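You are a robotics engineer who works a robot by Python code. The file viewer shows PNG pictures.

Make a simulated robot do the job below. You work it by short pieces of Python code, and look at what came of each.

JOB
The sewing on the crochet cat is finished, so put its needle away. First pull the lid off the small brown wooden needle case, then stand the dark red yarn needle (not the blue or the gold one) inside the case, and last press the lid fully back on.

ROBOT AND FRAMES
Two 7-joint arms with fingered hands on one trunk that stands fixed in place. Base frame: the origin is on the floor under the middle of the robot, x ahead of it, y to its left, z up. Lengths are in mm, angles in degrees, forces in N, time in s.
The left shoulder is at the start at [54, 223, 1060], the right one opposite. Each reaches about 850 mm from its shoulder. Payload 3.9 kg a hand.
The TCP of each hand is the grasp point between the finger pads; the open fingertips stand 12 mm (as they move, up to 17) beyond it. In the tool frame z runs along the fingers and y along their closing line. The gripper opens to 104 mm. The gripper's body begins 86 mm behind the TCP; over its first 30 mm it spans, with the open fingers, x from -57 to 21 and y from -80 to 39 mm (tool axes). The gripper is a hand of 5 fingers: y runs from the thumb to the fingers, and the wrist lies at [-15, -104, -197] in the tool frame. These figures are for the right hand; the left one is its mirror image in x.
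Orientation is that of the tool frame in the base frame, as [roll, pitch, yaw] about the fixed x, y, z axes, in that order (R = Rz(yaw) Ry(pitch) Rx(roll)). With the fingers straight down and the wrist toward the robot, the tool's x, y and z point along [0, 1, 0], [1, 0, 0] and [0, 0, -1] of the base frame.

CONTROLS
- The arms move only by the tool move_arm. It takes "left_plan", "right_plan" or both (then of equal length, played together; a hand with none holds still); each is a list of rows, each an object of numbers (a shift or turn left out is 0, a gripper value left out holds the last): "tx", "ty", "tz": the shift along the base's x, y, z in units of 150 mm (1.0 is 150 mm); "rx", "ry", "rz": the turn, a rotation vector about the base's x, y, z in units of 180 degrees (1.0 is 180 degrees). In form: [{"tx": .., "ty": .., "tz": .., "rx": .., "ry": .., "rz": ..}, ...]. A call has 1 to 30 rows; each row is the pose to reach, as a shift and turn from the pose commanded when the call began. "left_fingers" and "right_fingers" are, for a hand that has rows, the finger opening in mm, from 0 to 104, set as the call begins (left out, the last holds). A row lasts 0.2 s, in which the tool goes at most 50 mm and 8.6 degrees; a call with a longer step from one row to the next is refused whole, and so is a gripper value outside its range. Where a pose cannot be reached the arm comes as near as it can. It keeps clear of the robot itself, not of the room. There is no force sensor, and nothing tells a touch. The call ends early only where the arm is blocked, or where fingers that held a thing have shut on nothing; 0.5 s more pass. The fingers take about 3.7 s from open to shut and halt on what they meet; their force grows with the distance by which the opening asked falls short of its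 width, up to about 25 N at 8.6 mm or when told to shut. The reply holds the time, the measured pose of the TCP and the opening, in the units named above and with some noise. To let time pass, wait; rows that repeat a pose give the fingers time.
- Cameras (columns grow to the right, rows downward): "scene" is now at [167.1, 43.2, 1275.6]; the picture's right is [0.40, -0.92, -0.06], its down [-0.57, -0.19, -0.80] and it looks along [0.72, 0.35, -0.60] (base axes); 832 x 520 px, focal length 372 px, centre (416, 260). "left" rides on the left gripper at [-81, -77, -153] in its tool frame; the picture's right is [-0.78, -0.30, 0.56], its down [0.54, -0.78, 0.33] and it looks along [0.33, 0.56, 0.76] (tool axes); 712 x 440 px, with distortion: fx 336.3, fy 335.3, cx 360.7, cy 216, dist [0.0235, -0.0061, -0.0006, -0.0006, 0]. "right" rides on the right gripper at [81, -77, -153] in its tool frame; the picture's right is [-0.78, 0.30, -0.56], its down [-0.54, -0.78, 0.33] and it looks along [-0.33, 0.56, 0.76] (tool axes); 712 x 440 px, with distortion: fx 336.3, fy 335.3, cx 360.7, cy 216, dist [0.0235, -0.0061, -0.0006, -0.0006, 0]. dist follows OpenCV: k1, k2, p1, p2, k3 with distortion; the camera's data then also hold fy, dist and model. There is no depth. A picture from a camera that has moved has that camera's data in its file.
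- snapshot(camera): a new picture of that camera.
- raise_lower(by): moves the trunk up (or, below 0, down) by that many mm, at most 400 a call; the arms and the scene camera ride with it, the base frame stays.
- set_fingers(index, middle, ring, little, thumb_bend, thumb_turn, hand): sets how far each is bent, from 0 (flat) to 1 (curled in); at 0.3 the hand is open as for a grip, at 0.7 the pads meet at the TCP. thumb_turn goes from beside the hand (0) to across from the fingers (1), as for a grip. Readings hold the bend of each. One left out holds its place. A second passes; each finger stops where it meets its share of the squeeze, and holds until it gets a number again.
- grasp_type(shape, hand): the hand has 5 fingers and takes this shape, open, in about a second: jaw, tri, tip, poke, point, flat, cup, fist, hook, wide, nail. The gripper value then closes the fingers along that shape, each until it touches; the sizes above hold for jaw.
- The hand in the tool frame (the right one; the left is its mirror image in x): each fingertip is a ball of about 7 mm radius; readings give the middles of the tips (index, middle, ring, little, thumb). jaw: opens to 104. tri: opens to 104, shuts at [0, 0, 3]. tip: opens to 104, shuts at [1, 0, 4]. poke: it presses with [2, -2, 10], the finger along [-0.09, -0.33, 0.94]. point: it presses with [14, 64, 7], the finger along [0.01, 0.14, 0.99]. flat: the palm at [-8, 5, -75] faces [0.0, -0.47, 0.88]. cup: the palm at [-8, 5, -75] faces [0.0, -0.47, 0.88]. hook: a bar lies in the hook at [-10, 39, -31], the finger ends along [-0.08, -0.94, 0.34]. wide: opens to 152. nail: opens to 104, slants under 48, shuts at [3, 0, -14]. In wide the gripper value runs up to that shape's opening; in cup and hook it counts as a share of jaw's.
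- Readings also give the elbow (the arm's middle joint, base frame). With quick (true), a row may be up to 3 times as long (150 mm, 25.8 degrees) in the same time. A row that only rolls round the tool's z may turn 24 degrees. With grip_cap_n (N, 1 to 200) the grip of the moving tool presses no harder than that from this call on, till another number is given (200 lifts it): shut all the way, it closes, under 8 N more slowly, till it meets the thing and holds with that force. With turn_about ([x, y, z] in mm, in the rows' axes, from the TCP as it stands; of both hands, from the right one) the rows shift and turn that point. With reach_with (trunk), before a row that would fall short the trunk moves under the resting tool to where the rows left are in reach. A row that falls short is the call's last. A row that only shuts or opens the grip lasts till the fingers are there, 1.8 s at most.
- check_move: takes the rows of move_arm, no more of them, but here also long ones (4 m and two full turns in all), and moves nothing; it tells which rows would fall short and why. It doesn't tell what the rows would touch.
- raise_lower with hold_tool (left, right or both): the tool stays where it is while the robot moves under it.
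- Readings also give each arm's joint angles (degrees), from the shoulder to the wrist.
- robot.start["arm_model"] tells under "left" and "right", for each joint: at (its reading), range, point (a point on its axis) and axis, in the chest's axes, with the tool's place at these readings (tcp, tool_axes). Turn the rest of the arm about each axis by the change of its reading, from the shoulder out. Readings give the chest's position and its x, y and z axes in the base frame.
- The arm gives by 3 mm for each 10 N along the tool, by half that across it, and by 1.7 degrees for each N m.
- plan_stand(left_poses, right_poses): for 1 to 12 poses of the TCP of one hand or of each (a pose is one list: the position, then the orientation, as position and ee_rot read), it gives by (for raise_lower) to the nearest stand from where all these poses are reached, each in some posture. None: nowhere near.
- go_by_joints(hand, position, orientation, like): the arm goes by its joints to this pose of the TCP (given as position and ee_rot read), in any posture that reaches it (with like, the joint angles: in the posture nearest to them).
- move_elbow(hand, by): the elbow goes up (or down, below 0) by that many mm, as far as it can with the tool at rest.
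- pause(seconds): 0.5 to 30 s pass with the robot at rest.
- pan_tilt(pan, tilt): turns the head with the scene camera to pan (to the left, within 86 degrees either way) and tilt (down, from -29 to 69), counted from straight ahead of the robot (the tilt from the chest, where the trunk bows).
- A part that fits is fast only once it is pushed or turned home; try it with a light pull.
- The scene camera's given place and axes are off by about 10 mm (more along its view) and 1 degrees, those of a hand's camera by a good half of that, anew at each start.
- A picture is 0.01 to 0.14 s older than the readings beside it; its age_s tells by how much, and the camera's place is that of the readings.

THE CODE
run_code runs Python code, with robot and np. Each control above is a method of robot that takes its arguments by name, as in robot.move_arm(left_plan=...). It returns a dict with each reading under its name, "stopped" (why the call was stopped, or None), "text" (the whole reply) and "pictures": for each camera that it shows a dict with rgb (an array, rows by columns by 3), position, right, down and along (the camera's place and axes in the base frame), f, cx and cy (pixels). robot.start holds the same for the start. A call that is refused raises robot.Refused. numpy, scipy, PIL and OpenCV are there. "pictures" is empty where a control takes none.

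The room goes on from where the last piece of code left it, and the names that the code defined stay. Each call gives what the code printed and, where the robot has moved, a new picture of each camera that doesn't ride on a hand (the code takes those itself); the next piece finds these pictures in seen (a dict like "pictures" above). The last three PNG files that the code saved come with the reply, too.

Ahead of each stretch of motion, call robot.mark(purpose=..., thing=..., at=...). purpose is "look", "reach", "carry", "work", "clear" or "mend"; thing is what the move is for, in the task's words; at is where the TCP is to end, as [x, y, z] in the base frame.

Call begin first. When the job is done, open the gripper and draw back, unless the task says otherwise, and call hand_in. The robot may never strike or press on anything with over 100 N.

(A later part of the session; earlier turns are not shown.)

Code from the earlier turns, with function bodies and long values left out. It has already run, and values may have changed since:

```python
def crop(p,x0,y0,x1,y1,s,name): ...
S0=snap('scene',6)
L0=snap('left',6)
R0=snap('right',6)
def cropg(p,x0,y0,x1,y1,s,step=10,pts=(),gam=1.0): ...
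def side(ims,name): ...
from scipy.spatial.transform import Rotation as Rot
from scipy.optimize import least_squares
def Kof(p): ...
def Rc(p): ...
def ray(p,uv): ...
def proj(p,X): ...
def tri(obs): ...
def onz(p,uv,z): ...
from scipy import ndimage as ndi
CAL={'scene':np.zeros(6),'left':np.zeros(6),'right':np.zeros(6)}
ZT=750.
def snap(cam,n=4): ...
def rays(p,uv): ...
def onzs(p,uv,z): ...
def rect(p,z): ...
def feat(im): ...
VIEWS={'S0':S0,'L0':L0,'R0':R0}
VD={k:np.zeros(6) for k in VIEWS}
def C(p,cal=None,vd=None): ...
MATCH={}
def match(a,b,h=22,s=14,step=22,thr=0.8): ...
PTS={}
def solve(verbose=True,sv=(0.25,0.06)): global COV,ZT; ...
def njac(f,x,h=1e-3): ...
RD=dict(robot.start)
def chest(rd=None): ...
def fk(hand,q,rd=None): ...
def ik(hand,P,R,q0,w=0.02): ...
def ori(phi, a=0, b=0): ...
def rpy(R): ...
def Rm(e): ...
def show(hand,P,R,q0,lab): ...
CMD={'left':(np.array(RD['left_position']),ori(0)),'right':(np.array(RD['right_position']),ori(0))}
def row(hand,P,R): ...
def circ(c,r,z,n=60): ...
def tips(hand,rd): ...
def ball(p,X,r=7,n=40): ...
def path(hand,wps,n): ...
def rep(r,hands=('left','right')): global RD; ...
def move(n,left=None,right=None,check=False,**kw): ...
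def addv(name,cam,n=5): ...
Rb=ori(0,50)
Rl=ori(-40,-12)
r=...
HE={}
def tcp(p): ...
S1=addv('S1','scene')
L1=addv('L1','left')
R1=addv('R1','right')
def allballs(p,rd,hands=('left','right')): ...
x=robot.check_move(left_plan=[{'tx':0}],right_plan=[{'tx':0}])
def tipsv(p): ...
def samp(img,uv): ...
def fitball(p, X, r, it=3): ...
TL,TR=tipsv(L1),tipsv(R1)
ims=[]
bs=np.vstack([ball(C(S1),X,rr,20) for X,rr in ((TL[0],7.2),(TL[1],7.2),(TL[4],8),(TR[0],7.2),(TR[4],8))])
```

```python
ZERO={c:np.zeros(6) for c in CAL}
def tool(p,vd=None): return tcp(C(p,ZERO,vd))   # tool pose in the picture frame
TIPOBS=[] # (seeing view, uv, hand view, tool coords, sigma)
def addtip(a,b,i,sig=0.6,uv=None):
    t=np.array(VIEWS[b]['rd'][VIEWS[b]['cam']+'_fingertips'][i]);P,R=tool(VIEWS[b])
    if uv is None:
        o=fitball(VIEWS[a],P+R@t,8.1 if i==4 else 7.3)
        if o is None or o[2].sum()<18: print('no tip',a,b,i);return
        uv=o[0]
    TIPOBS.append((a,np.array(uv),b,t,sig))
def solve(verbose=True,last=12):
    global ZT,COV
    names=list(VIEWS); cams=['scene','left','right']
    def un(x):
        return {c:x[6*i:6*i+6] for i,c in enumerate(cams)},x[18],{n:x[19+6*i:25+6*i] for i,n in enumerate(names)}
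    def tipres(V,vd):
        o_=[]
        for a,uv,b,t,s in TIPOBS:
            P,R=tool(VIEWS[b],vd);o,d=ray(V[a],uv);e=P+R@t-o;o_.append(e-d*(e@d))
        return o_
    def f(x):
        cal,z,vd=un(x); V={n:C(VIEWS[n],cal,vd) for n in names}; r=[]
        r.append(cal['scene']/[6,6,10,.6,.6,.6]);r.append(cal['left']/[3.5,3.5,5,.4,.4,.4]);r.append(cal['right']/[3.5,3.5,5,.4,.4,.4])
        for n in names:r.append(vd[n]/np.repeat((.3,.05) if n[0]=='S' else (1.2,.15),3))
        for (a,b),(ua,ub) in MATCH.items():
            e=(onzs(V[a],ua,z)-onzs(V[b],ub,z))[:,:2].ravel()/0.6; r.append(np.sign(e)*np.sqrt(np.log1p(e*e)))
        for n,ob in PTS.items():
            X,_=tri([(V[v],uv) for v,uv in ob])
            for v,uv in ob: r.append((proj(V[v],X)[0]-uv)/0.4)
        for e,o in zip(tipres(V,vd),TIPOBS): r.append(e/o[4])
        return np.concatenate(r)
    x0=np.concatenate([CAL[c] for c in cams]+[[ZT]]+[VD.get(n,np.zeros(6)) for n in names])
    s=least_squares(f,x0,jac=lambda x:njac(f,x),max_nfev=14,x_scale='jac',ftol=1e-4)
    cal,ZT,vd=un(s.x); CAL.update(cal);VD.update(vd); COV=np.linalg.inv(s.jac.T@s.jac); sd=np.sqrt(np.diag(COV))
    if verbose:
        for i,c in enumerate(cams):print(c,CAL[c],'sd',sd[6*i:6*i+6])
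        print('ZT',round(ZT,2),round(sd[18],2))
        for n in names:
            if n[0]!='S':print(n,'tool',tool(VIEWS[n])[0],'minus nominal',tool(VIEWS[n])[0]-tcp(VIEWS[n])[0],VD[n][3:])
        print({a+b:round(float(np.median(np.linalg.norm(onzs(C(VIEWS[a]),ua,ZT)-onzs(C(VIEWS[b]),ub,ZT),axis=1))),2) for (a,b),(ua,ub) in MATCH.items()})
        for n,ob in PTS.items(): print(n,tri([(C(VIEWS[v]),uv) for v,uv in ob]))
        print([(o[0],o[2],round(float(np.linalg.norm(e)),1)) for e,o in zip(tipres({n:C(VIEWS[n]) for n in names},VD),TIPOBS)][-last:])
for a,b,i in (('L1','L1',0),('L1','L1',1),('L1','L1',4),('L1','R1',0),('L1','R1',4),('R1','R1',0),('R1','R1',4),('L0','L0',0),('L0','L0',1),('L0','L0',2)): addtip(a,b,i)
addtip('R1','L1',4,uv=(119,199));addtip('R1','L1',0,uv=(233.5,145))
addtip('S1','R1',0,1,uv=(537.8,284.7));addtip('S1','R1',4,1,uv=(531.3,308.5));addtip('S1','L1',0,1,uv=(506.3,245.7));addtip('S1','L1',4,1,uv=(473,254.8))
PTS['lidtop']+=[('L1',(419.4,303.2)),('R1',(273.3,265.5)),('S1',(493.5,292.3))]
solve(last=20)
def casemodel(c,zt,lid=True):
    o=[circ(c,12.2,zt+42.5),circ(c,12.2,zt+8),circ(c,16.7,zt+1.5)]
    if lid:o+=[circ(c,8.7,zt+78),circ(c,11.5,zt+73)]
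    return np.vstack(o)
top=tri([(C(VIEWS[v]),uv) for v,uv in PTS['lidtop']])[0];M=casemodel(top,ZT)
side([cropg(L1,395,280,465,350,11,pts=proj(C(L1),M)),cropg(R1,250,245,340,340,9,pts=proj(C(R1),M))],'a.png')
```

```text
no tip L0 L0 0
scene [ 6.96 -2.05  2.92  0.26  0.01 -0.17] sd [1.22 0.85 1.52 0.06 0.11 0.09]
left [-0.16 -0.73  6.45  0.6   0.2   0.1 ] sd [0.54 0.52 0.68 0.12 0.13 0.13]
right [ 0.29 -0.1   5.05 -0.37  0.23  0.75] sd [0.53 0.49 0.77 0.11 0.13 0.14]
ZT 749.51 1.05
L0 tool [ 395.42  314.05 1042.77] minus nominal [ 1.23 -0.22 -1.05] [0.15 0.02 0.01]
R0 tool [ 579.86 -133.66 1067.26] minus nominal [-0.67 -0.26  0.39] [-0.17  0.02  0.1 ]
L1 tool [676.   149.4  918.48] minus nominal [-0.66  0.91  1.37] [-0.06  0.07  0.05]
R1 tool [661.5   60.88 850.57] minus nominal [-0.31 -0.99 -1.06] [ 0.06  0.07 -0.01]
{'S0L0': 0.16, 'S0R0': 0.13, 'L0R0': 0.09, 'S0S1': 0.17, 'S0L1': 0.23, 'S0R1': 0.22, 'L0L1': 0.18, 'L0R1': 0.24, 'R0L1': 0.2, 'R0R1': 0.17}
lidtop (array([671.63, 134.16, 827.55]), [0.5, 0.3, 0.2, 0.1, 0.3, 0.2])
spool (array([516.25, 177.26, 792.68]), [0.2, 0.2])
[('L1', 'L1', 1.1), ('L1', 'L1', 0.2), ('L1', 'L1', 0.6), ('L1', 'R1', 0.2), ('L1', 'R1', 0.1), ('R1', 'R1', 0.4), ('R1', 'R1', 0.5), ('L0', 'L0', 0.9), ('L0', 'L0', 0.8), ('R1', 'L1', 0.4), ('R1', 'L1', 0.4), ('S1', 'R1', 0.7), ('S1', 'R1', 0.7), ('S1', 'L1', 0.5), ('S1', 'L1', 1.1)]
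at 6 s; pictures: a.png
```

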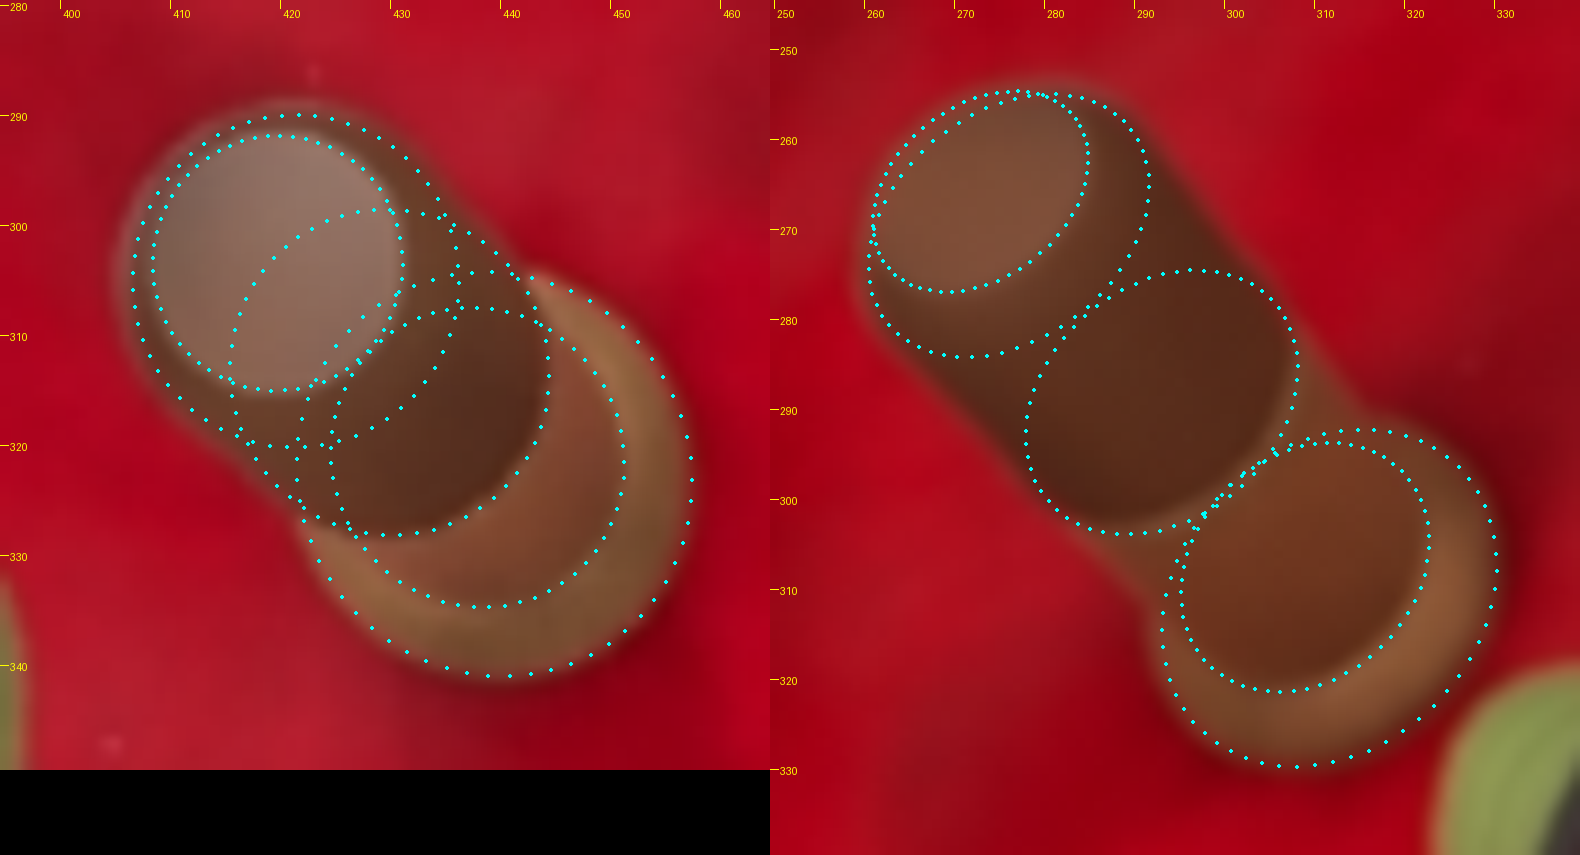

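```python
CC=np.array([671.5,134.2])
OFF={'left':CMD['left'][0]-tool(L1)[0],'right':CMD['right'][0]-tool(R1)[0]}
print(OFF,[np.degrees(Rot.from_matrix(tool(p)[1]@CMD[p['cam']][1].T).as_rotvec()) for p in (L1,R1)])
pb=np.r_[CC,777.5]-Rb@[0.3,-0.1,3.7];pl=np.r_[CC,813.5]-Rl@[-0.3,1.2,3.7]
robot.mark(purpose='reach',thing='needle case and its lid',at=[float(v) for v in pl])
wl=[(pl+OFF['left']-40*Rl[:,2],Rl),(pl+OFF['left'],Rl)];wr=[(pb+OFF['right']-40*Rb[:,2],Rb),(pb+OFF['right'],Rb)]
if move(9,left=wl,right=wr,check=True):
    r=move(9,left=wl,right=wr,left_fingers=38,right_fingers=38)
    S2=addv('S2','scene');L2=addv('L2','left');R2=addv('R2','right')
    print(tcp(L2)[0]-tcp(L1)[0]+tool(L1)[0]-pl,tcp(R2)[0]-tcp(R1)[0]+tool(R1)[0]-pb)
    crop(L2,0,0,712,440,2,'l.png');crop(R2,0,0,712,440,2,'r.png');cropg(S2,400,200,620,370,6,20,gam=.7).save('a.png')
```

```text
{'left': array([-1.3 ,  0.73, -2.56]), 'right': array([ 0.5 ,  1.34, -0.51])} [array([0.01, 0.11, 0.03]), array([-0.31,  0.17, -0.1 ])]
every row is in reach
left fingertips at the last pose, as now bent (base frame): [[687.0, 109.0, 814.0], [697.0, 121.0, 811.0], [687.0, 167.0, 864.0], [695.0, 178.0, 869.0], [646.0, 154.0, 813.0]]
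right fingertips at the last pose, as now bent (base frame): [[701.0, 134.0, 778.0], [667.0, 89.0, 804.0], [664.0, 73.0, 797.0], [663.0, 61.0, 792.0], [640.0, 133.0, 779.0]]
t 7.9 stopped None chest [19.2, 1.2, 1064.6]
left [669.7, 136.2, 814.6] cmd [669.96 136.52 814.5 ] rot err [-0.14 -0.01  0.12] w 38.0 tri
   tips [[-7.8, 25.7, 3.1], [9.1, 26.1, 3.7], [24.4, -6.9, -55.1], [36.0, -8.0, -62.3], [1.0, -26.2, 2.1]] bend [0.56, 0.55, 0.95, 0.96, 0.56, 1.0] q [74.0, 22.4, -43.6, 58.2, 71.9, -72.8, -15.7]
right [671.8, 130.7, 779.1] cmd [672.1  132.52 779.14] rot err [-0.4   0.19  0.13] w 34.7 tip
   tips [[0.5, 25.7, 4.9], [-8.6, -4.1, -46.6], [-25.2, -7.1, -54.4], [-37.3, -8.1, -62.0], [-0.5, -26.6, 2.8]] bend [0.55, 0.93, 0.95, 0.96, 0.56, 1.0] q [66.8, 4.2, -59.3, 58.6, -129.4, 34.7, -119.5]
[-2.7   1.43 -1.  ] [ 0.66 -0.97 -0.52]
at 8 s; pictures: scene, l.png, r.png, a.png
```

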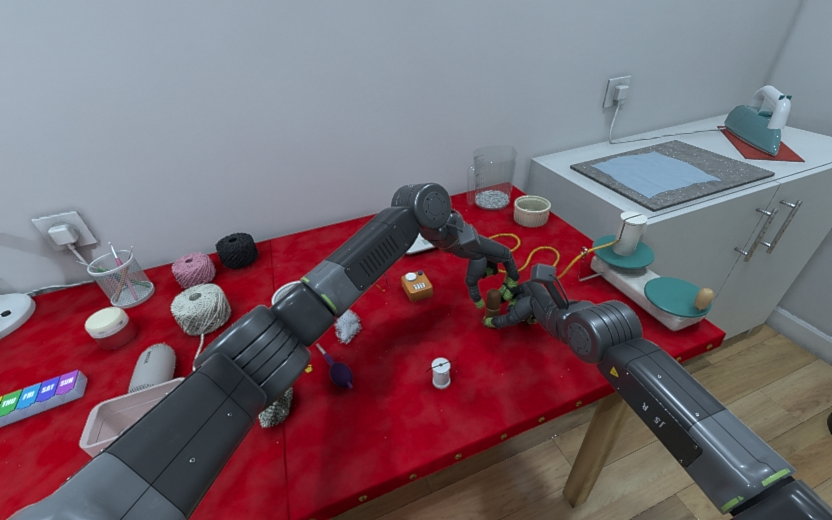

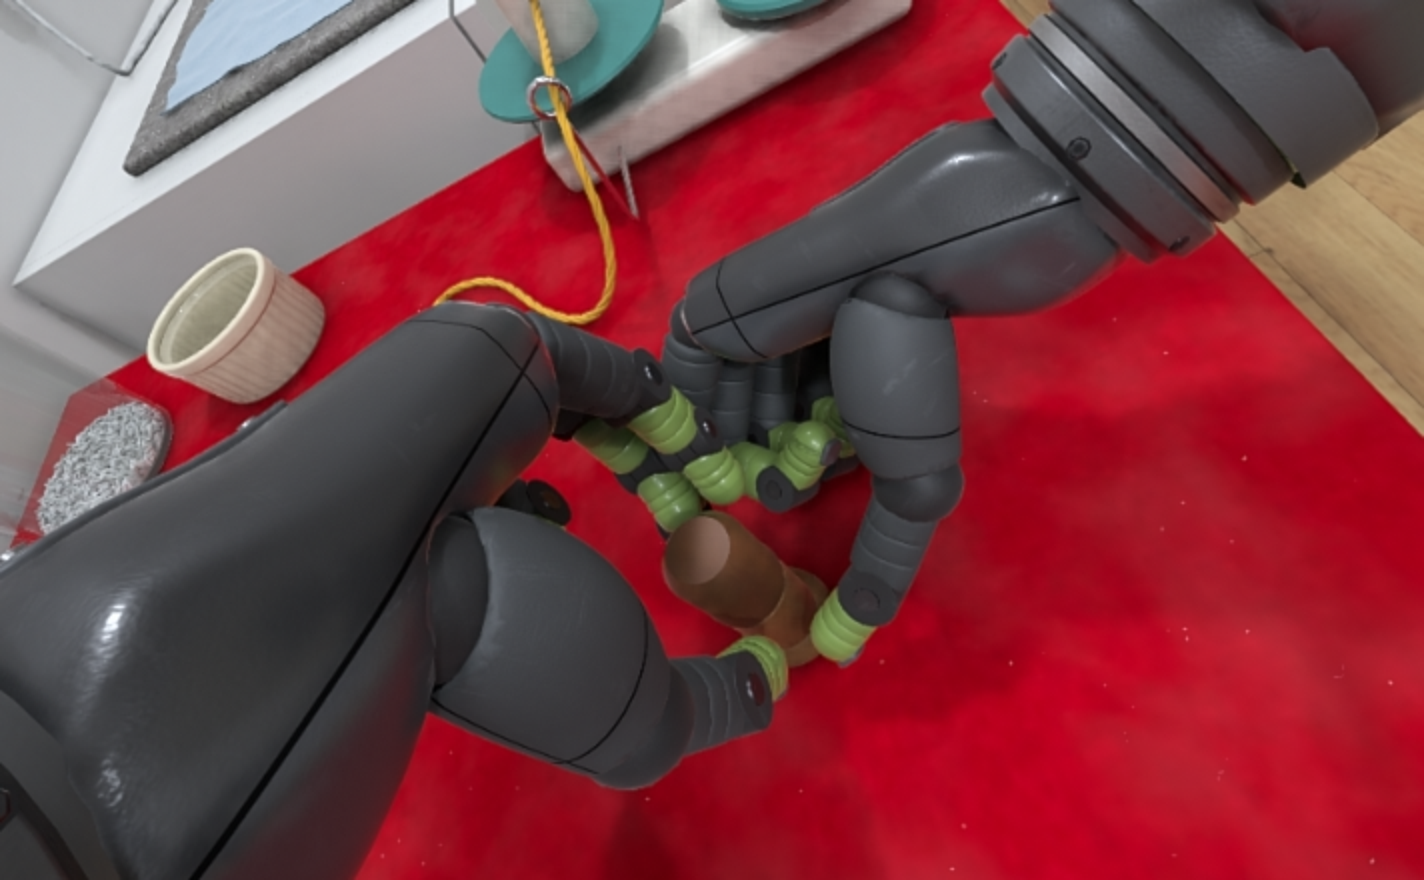

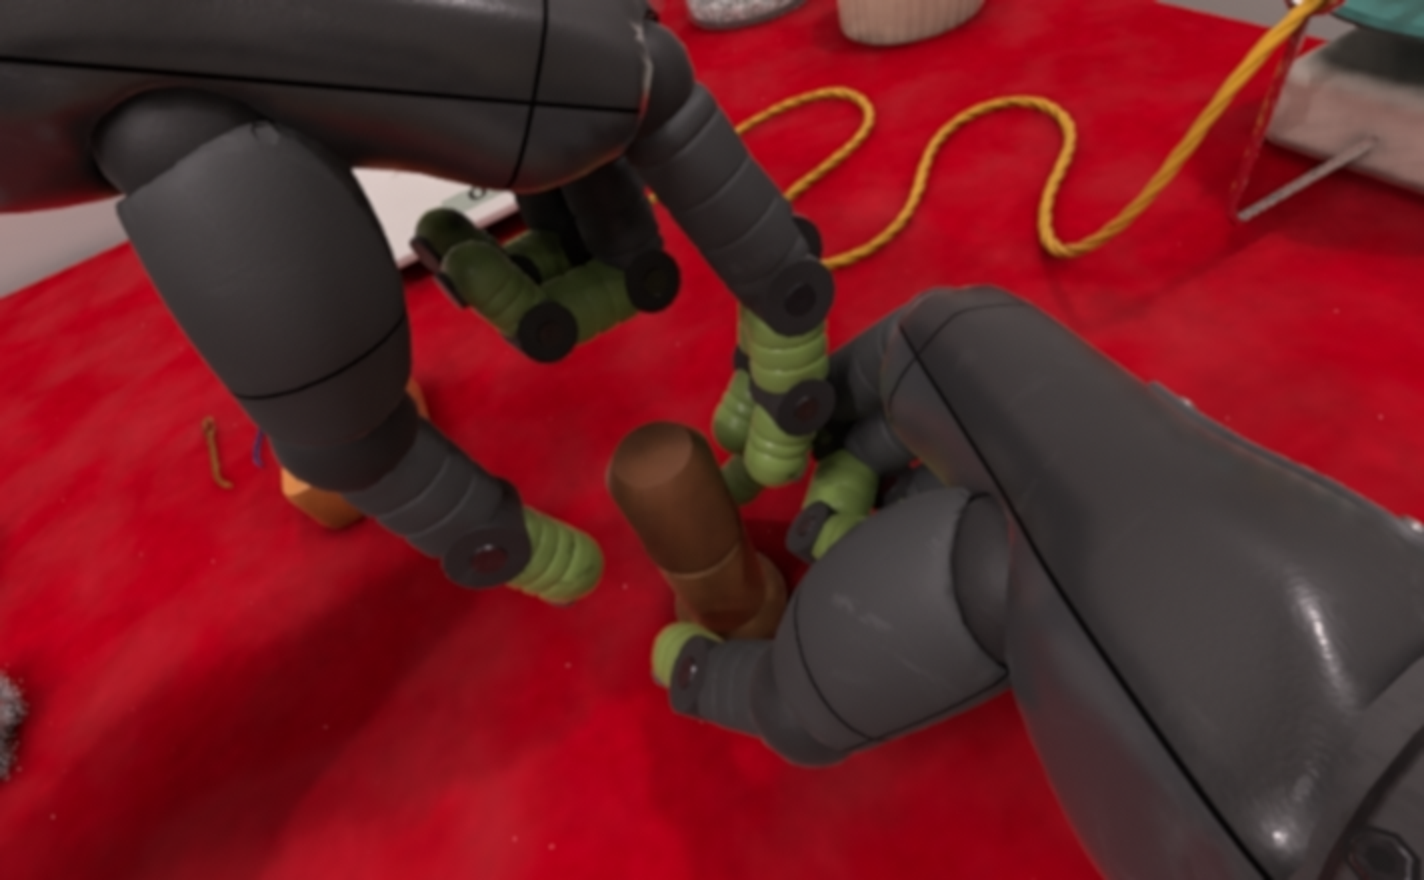

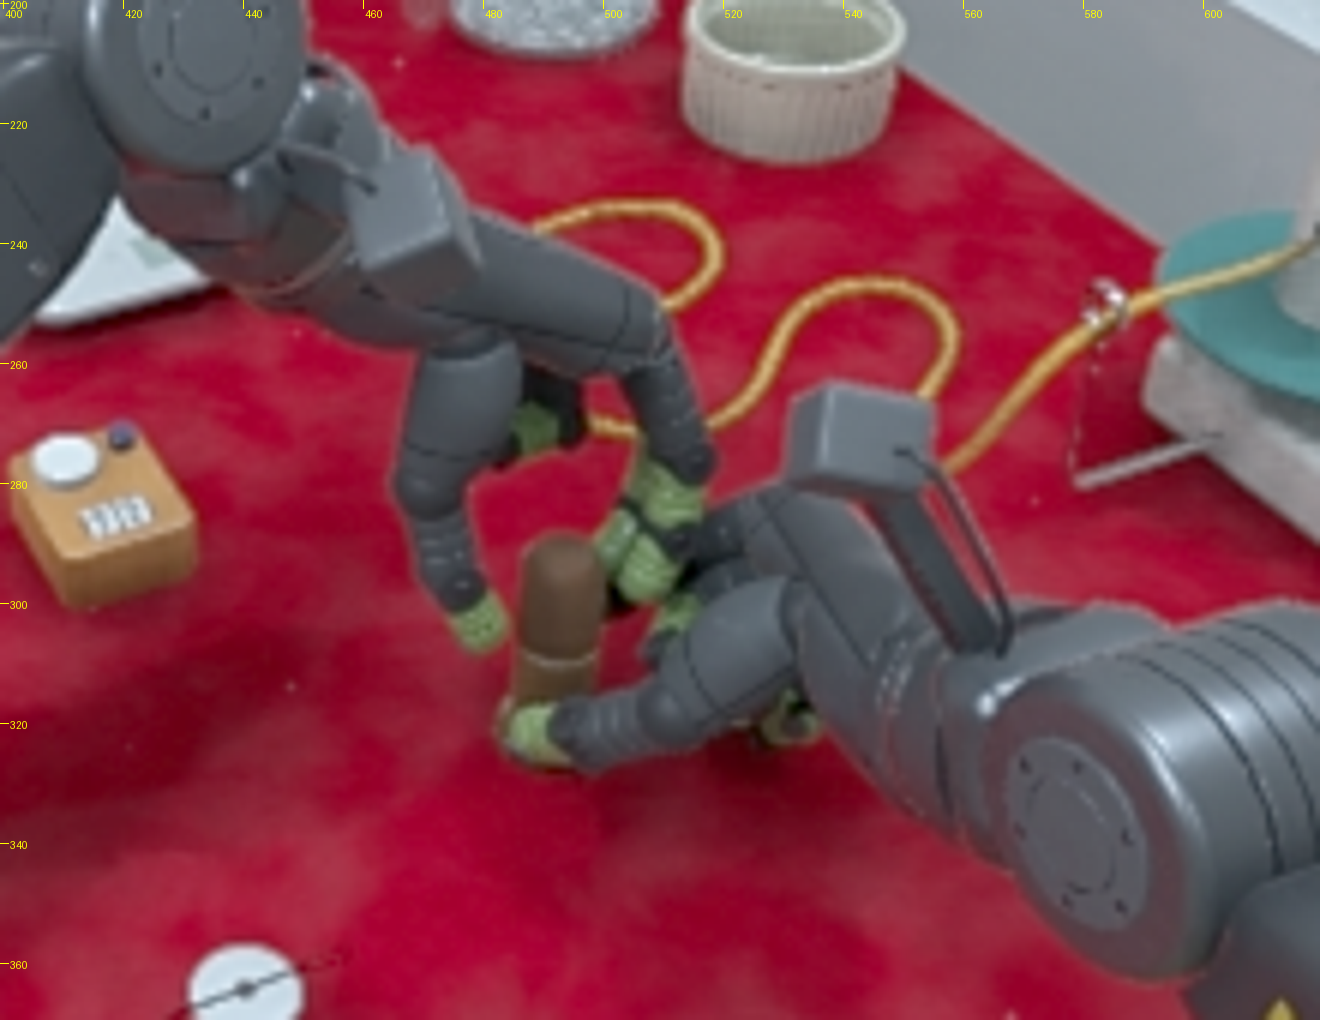

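```python
for a,b in (('S0','S2'),('S2','L2'),('S2','R2'),('L0','L2'),('L0','R2'),('R0','L2'),('R0','R2')): match(a,b,h=16,step=16 if b!='S2' else 40,s=8)
PTS['lidtop']+=[('L2',(349.5,275)),('R2',(328,227.5))]
for a,b,i in (('L2','L2',4),('L2','R2',4),('R2','R2',4),('R2','L2',4)): addtip(a,b,i)
solve(last=4)
top=tri([(C(VIEWS[v]),uv) for v,uv in PTS['lidtop']])[0];M=casemodel(top,ZT)
def balls(p,*hv,n=30):
    o=[]
    for v in hv:
        P,R=tool(v);h=v['cam'];T=P+np.array(v['rd'][h+'_fingertips'])@R.T
        for i in ((0,1,4) if v['rd'][h+'_shape']=='tri' else (0,4)): o.append(ball(C(p),T[i],8.1 if i==4 else 7.3,n))
    return np.vstack(o)
side([cropg(L2,310,215,450,355,6,pts=np.vstack([proj(C(L2),M),balls(L2,L2,R2)])),cropg(R2,255,195,415,355,6,pts=np.vstack([proj(C(R2),M),balls(R2,L2,R2)]))],'a.png')
P,R=tool(L2);print('left grip centre',P+R@[0.3,1.2,3.2],top)
P,R=tool(R2);print('right grip centre',P+R@[0.1,-0.1,3.7])
```

```text
S0 S2 70 shift [-0.36  0.02] [0.7  0.38]
S2 L2 49 shift [0.78 0.2 ] [0.43 0.43]
S2 R2 63 shift [0.56 2.26] [0.54 1.37]
L0 L2 45 shift [0.22 0.32] [0.38 0.41]
L0 R2 66 shift [-0.02  2.03] [0.75 0.85]
R0 L2 54 shift [0.12 1.1 ] [0.32 0.46]
R0 R2 17 shift [1.98 1.01] [0.62 0.77]
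no tip L2 L2 4
no tip L2 R2 4
scene [ 5.86 -2.04  3.31  0.3   0.13 -0.08] sd [1.13 0.72 1.43 0.05 0.1  0.08]
left [-0.69 -0.69  6.11  0.62  0.32  0.28] sd [0.44 0.44 0.58 0.1  0.11 0.12]
right [ 0.07  0.19  5.19 -0.33  0.37  0.92] sd [0.43 0.41 0.67 0.09 0.11 0.12]
ZT 749.65 0.82
L0 tool [ 396.15  314.44 1042.49] minus nominal [ 1.96  0.18 -1.34] [ 0.22 -0.09 -0.03]
R0 tool [ 578.76 -133.23 1066.87] minus nominal [-1.77  0.17  0.  ] [-0.22 -0.03  0.11]
L1 tool [676.19 149.08 918.39] minus nominal [-0.46  0.59  1.28] [-0.04  0.02  0.02]
R1 tool [661.43  60.89 850.88] minus nominal [-0.38 -0.99 -0.75] [ 0.08  0.02 -0.04]
L2 tool [669.47 135.85 815.74] minus nominal [ 0.25 -0.45  1.05] [0.   0.14 0.1 ]
R2 tool [672.47 130.75 779.41] minus nominal [-0.1  -0.44 -0.79] [-0.01  0.12  0.08]
{'S0L0': 0.17, 'S0R0': 0.14, 'L0R0': 0.09, 'S0S1': 0.17, 'S0L1': 0.22, 'S0R1': 0.21, 'L0L1': 0.19, 'L0R1': 0.23, 'R0L1': 0.19, 'R0R1': 0.18, 'S0S2': 0.3, 'S2L2': 0.3, 'S2R2': 0.43, 'L0L2': 0.31, 'L0R2': 0.38, 'R0L2': 0.28, 'R0R2': 0.35}
lidtop (array([671.85, 133.97, 827.35]), [0.6, 0.3, 0.4, 0.2, 0.2, 0.4, 0.3, 0.8])
spool (array([516.54, 177.56, 792.82]), [0.2, 0.2])
[('S1', 'L1', 0.6), ('S1', 'L1', 1.3), ('R2', 'R2', 0.6), ('R2', 'L2', 1.2)]
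left grip centre [670.14 134.79 812.54] [671.85 133.97 827.35]
right grip centre [672.36 133.64 777.09]
at 8 s; pictures: a.png
```

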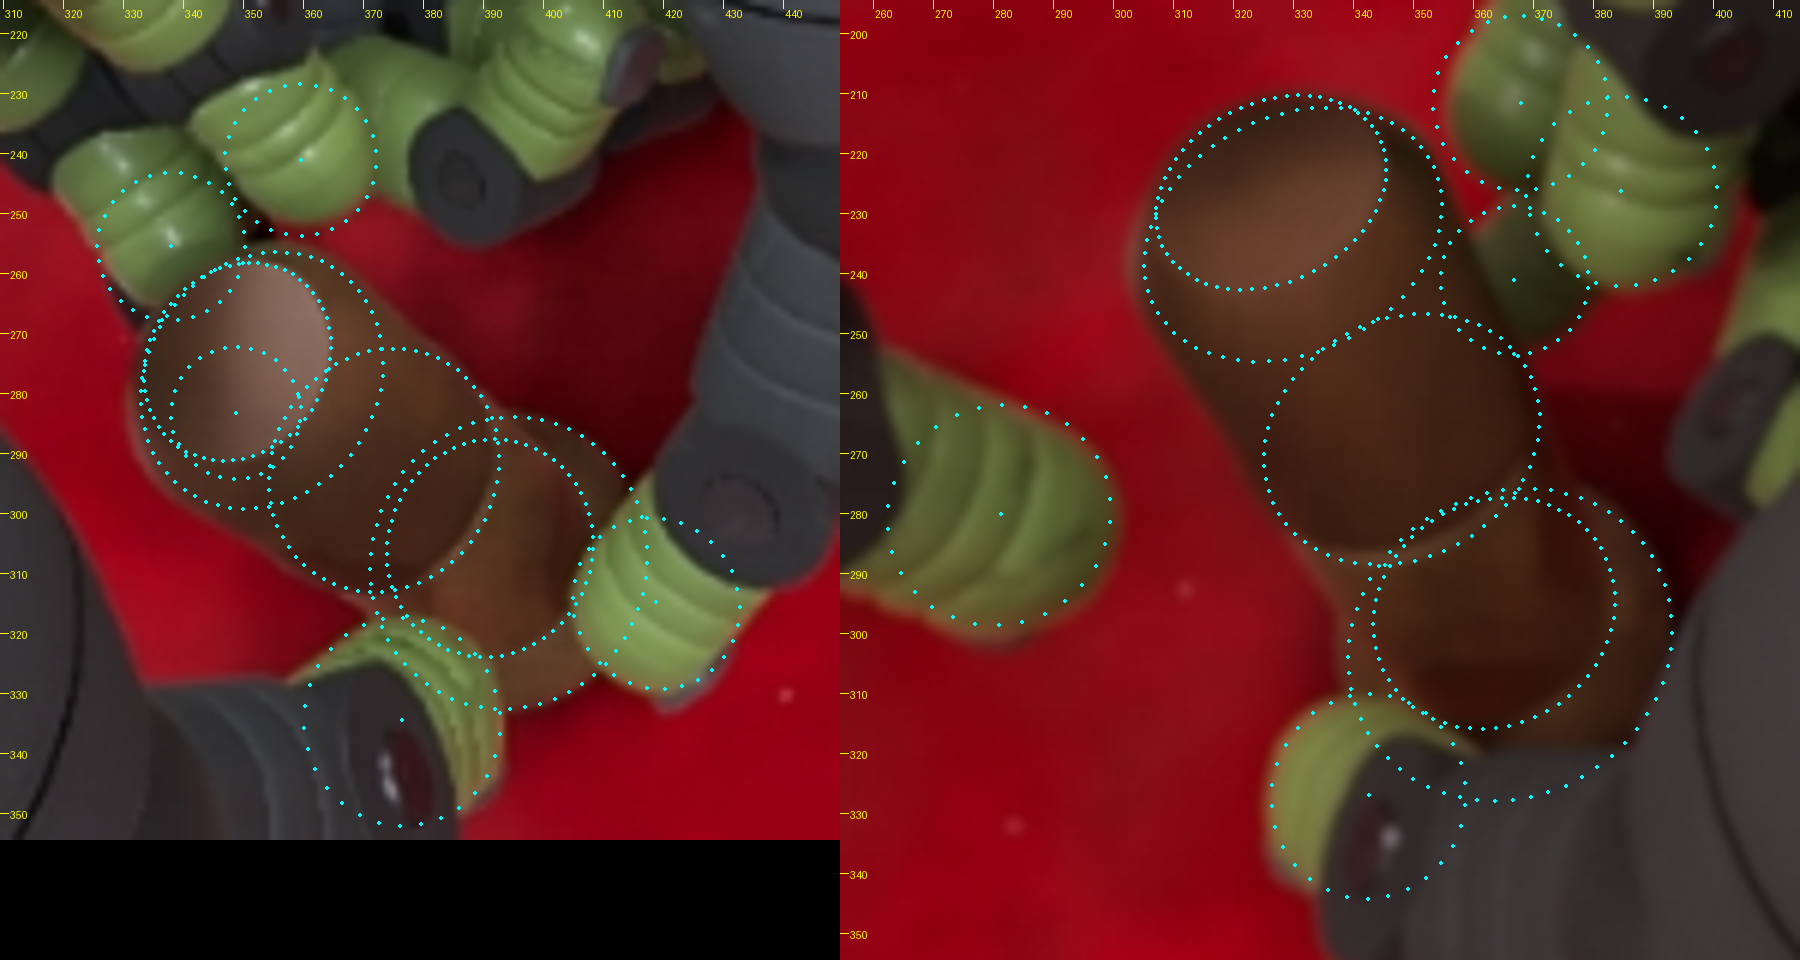

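```python
PTS['lidtop']=PTS['lidtop'][:-2]+[('L2',(348.8,274.8)),('R2',(326.3,226.5))]
def rel(h,d,R=None): return [(CMD[h][0]+np.array(d,float),CMD[h][1] if R is None else R)]
r=move(5,right=rel('right',[-0.4,0.3,0]),right_fingers=0,grip_cap_n=20)
r=move(5,left=rel('left',[1.1,-0.5,0]),left_fingers=0,grip_cap_n=20)
S3=snap('scene');L3=snap('left');R3=snap('right')
for p in (L3,R3):p['rd']=dict(RD)
print(tcp(L3)[0]-tcp(L2)[0],tcp(R3)[0]-tcp(R2)[0])
side([cropg(L3,310,215,450,355,6,gam=.8),cropg(R3,255,195,415,355,6,gam=.8)],'a.png')
side([cropg(S2,460,270,530,340,10,gam=.7),cropg(S3,460,270,530,340,10,gam=.7)],'b.png')
```

```text
t 9.8 stopped stopped in row 4 (right hand): the held thing left the tool; the commanded pose is now the measured one chest [19.1, 1.1, 1064.6]
right [673.1, 131.2, 780.8] cmd [671.7  132.82 779.14] rot err [0.1  0.19 0.03] w 4.1 tip
   tips [[0.6, 8.6, 4.6], [-8.4, -4.2, -48.9], [-25.1, -7.8, -54.4], [-35.6, -8.6, -61.5], [-0.2, -10.0, 2.7]] bend [0.67, 0.93, 0.95, 0.96, 0.68, 1.0] q [66.7, 4.2, -59.2, 58.6, -129.3, 34.4, -119.4]
t: 9.8
left_position: [669.7, 136.5, 814.9]
left_ee_rot: [179.9, 12.1, 50.1]
left_width: 36.8
left_shape: tri
left_bend: [0.55, 0.56, 0.95, 0.96, 0.56, 1.0]
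left_fingertips: [[-9.0, 25.3, 3.9], [9.1, 26.1, 3.7], [24.4, -6.9, -55.1], [36.0, -8.0, -62.3], [1.0, -26.2, 2.1]]
left_joint angles: [74.0, 22.4, -43.6, 58.3, 71.9, -72.8, -15.6]
left_elbow: [339.7, 336.7, 942.4]
right_position: [673.1, 131.2, 780.8]
right_ee_rot: [-179.7, -50.1, 89.8]
right_width: 4.1
right_shape: tip
right_bend: [0.67, 0.93, 0.95, 0.96, 0.68, 1.0]
right_fingertips: [[0.6, 8.6, 4.6], [-8.4, -4.2, -48.9], [-25.1, -7.8, -54.4], [-35.6, -8.6, -61.5], [-0.2, -10.0, 2.7]]
right_joint angles: [66.7, 4.2, -59.2, 58.6, -129.3, 34.4, -119.4]
right_elbow: [336.9, -230.9, 893.1]
right joints allow a turn about the tool's z of: [70.0, -10.0]
trunk travel left (down, up): [-182.0, 209.0]
chest position: [19.1, 1.1, 1064.6]
chest axes: [[0.9873, -0.0002, -0.1591], [0.0, 1.0, -0.001], [0.1591, 0.001, 0.9873]]
head pan, tilt: [23.8, 28.7]
stopped in row 4 (right hand): the held thing left the tool; the commanded pose is now the measured one
t 13.0 stopped None chest [19.2, 1.1, 1064.6]
left [671.4, 135.9, 816.3] cmd [671.06 136.02 814.5 ] rot err [-0.14 -0.01  0.12] w 0.0 tri
   tips [[-9.2, 3.1, 4.7], [10.1, 0.9, 4.2], [25.1, -7.1, -61.8], [35.6, -7.4, -68.0], [0.2, -5.7, 2.0]] bend [0.7, 0.71, 0.99, 1.0, 0.69, 1.0] q [74.4, 22.0, -43.6, 57.5, 71.9, -72.9, -16.0]
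[ 1.72 -0.71  0.69] [-1.18  0.2   0.41]
at 13 s; pictures: scene, a.png, b.png
```

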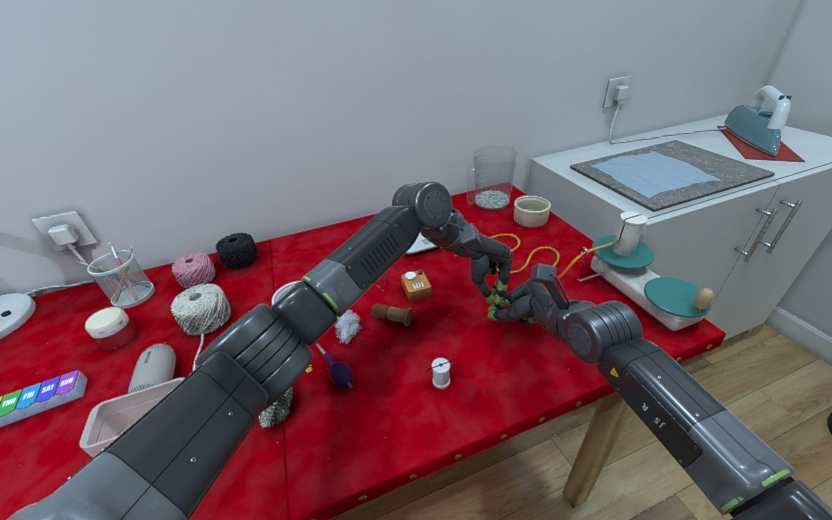

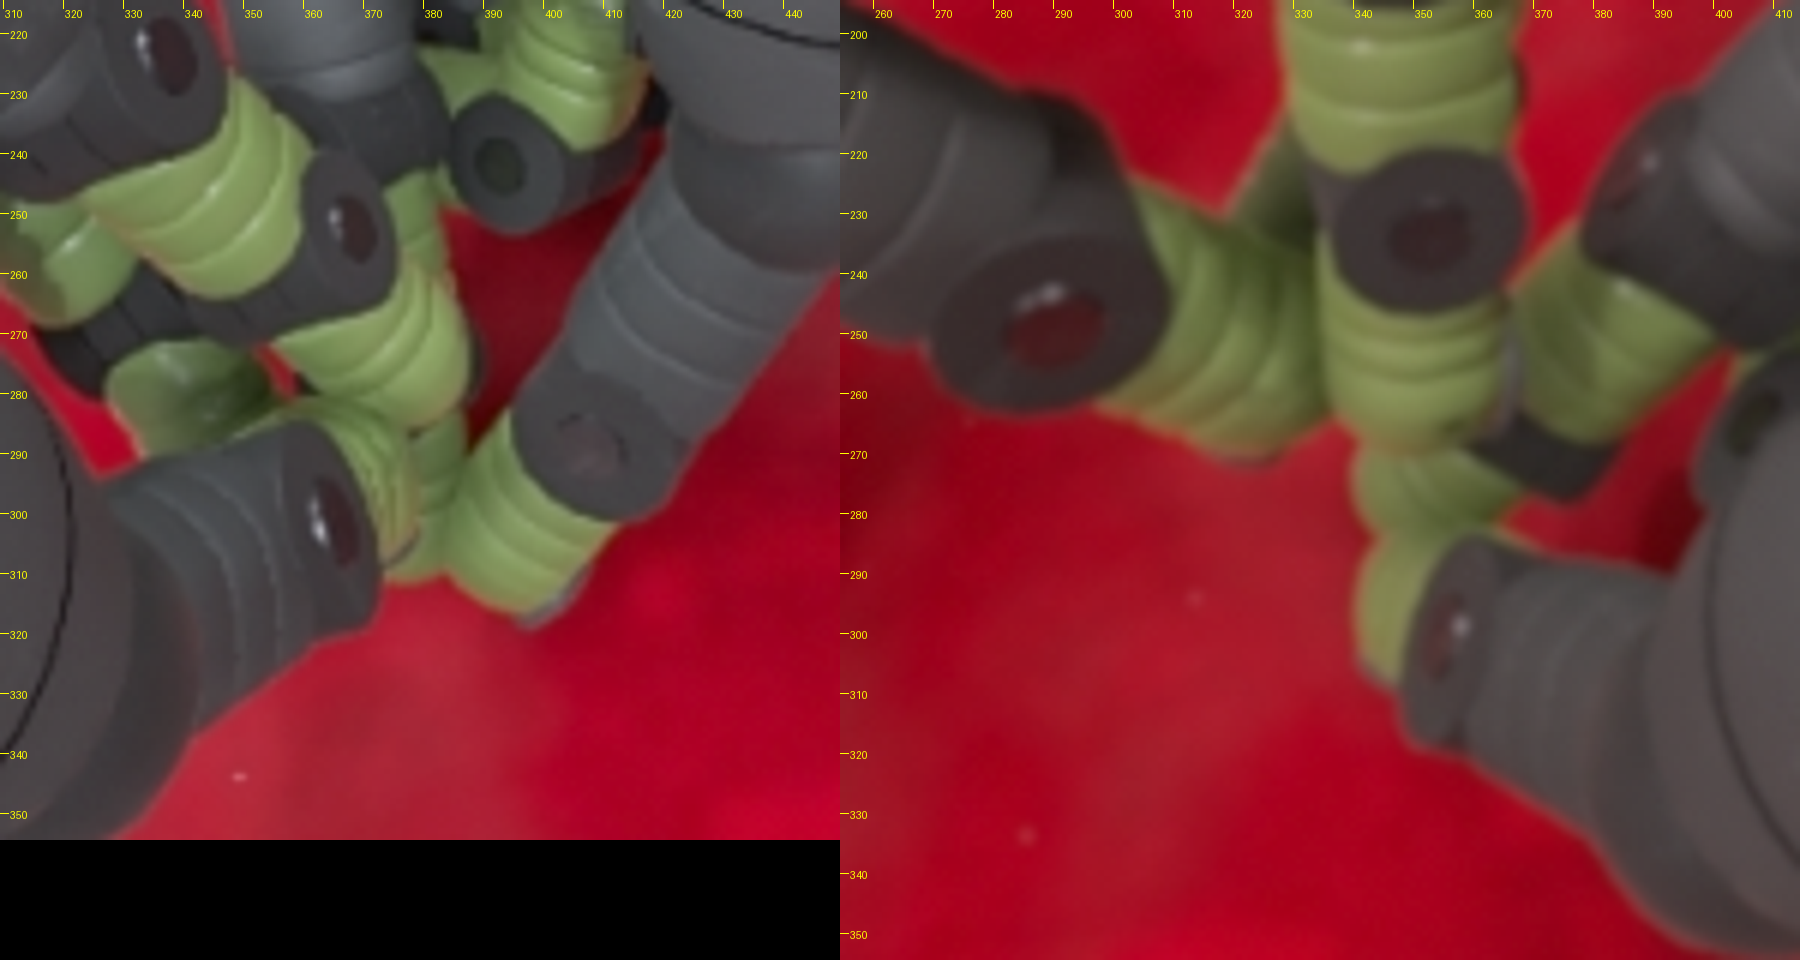

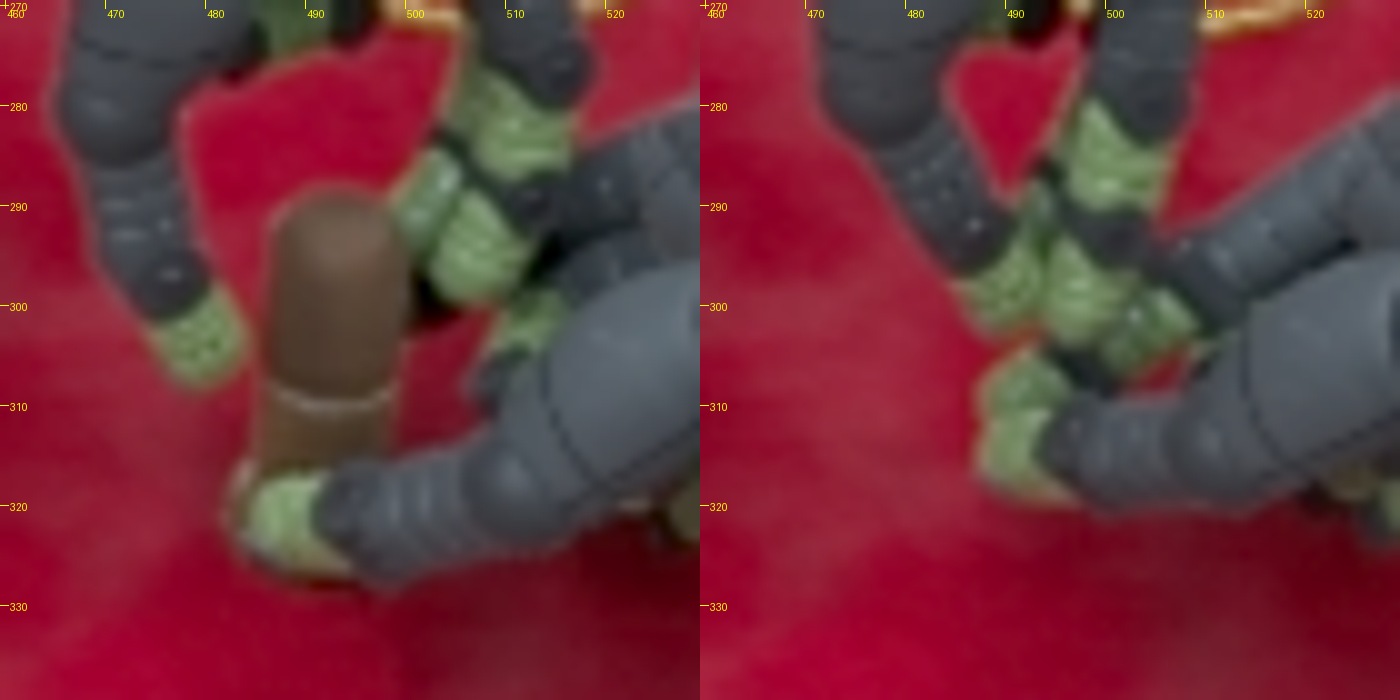

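```python
S3=addv('S3','scene',8);L3=addv('L3','left');R3=addv('R3','right')
side([cropg(S0,320,255,470,400,6,gam=.7),cropg(S3,320,255,470,400,6,gam=.7)],'a.png')
crop(L3,0,0,712,440,2,'l.png');crop(R3,0,0,712,440,2,'r.png')
```

```text
at 13 s; pictures: a.png, l.png, r.png
```

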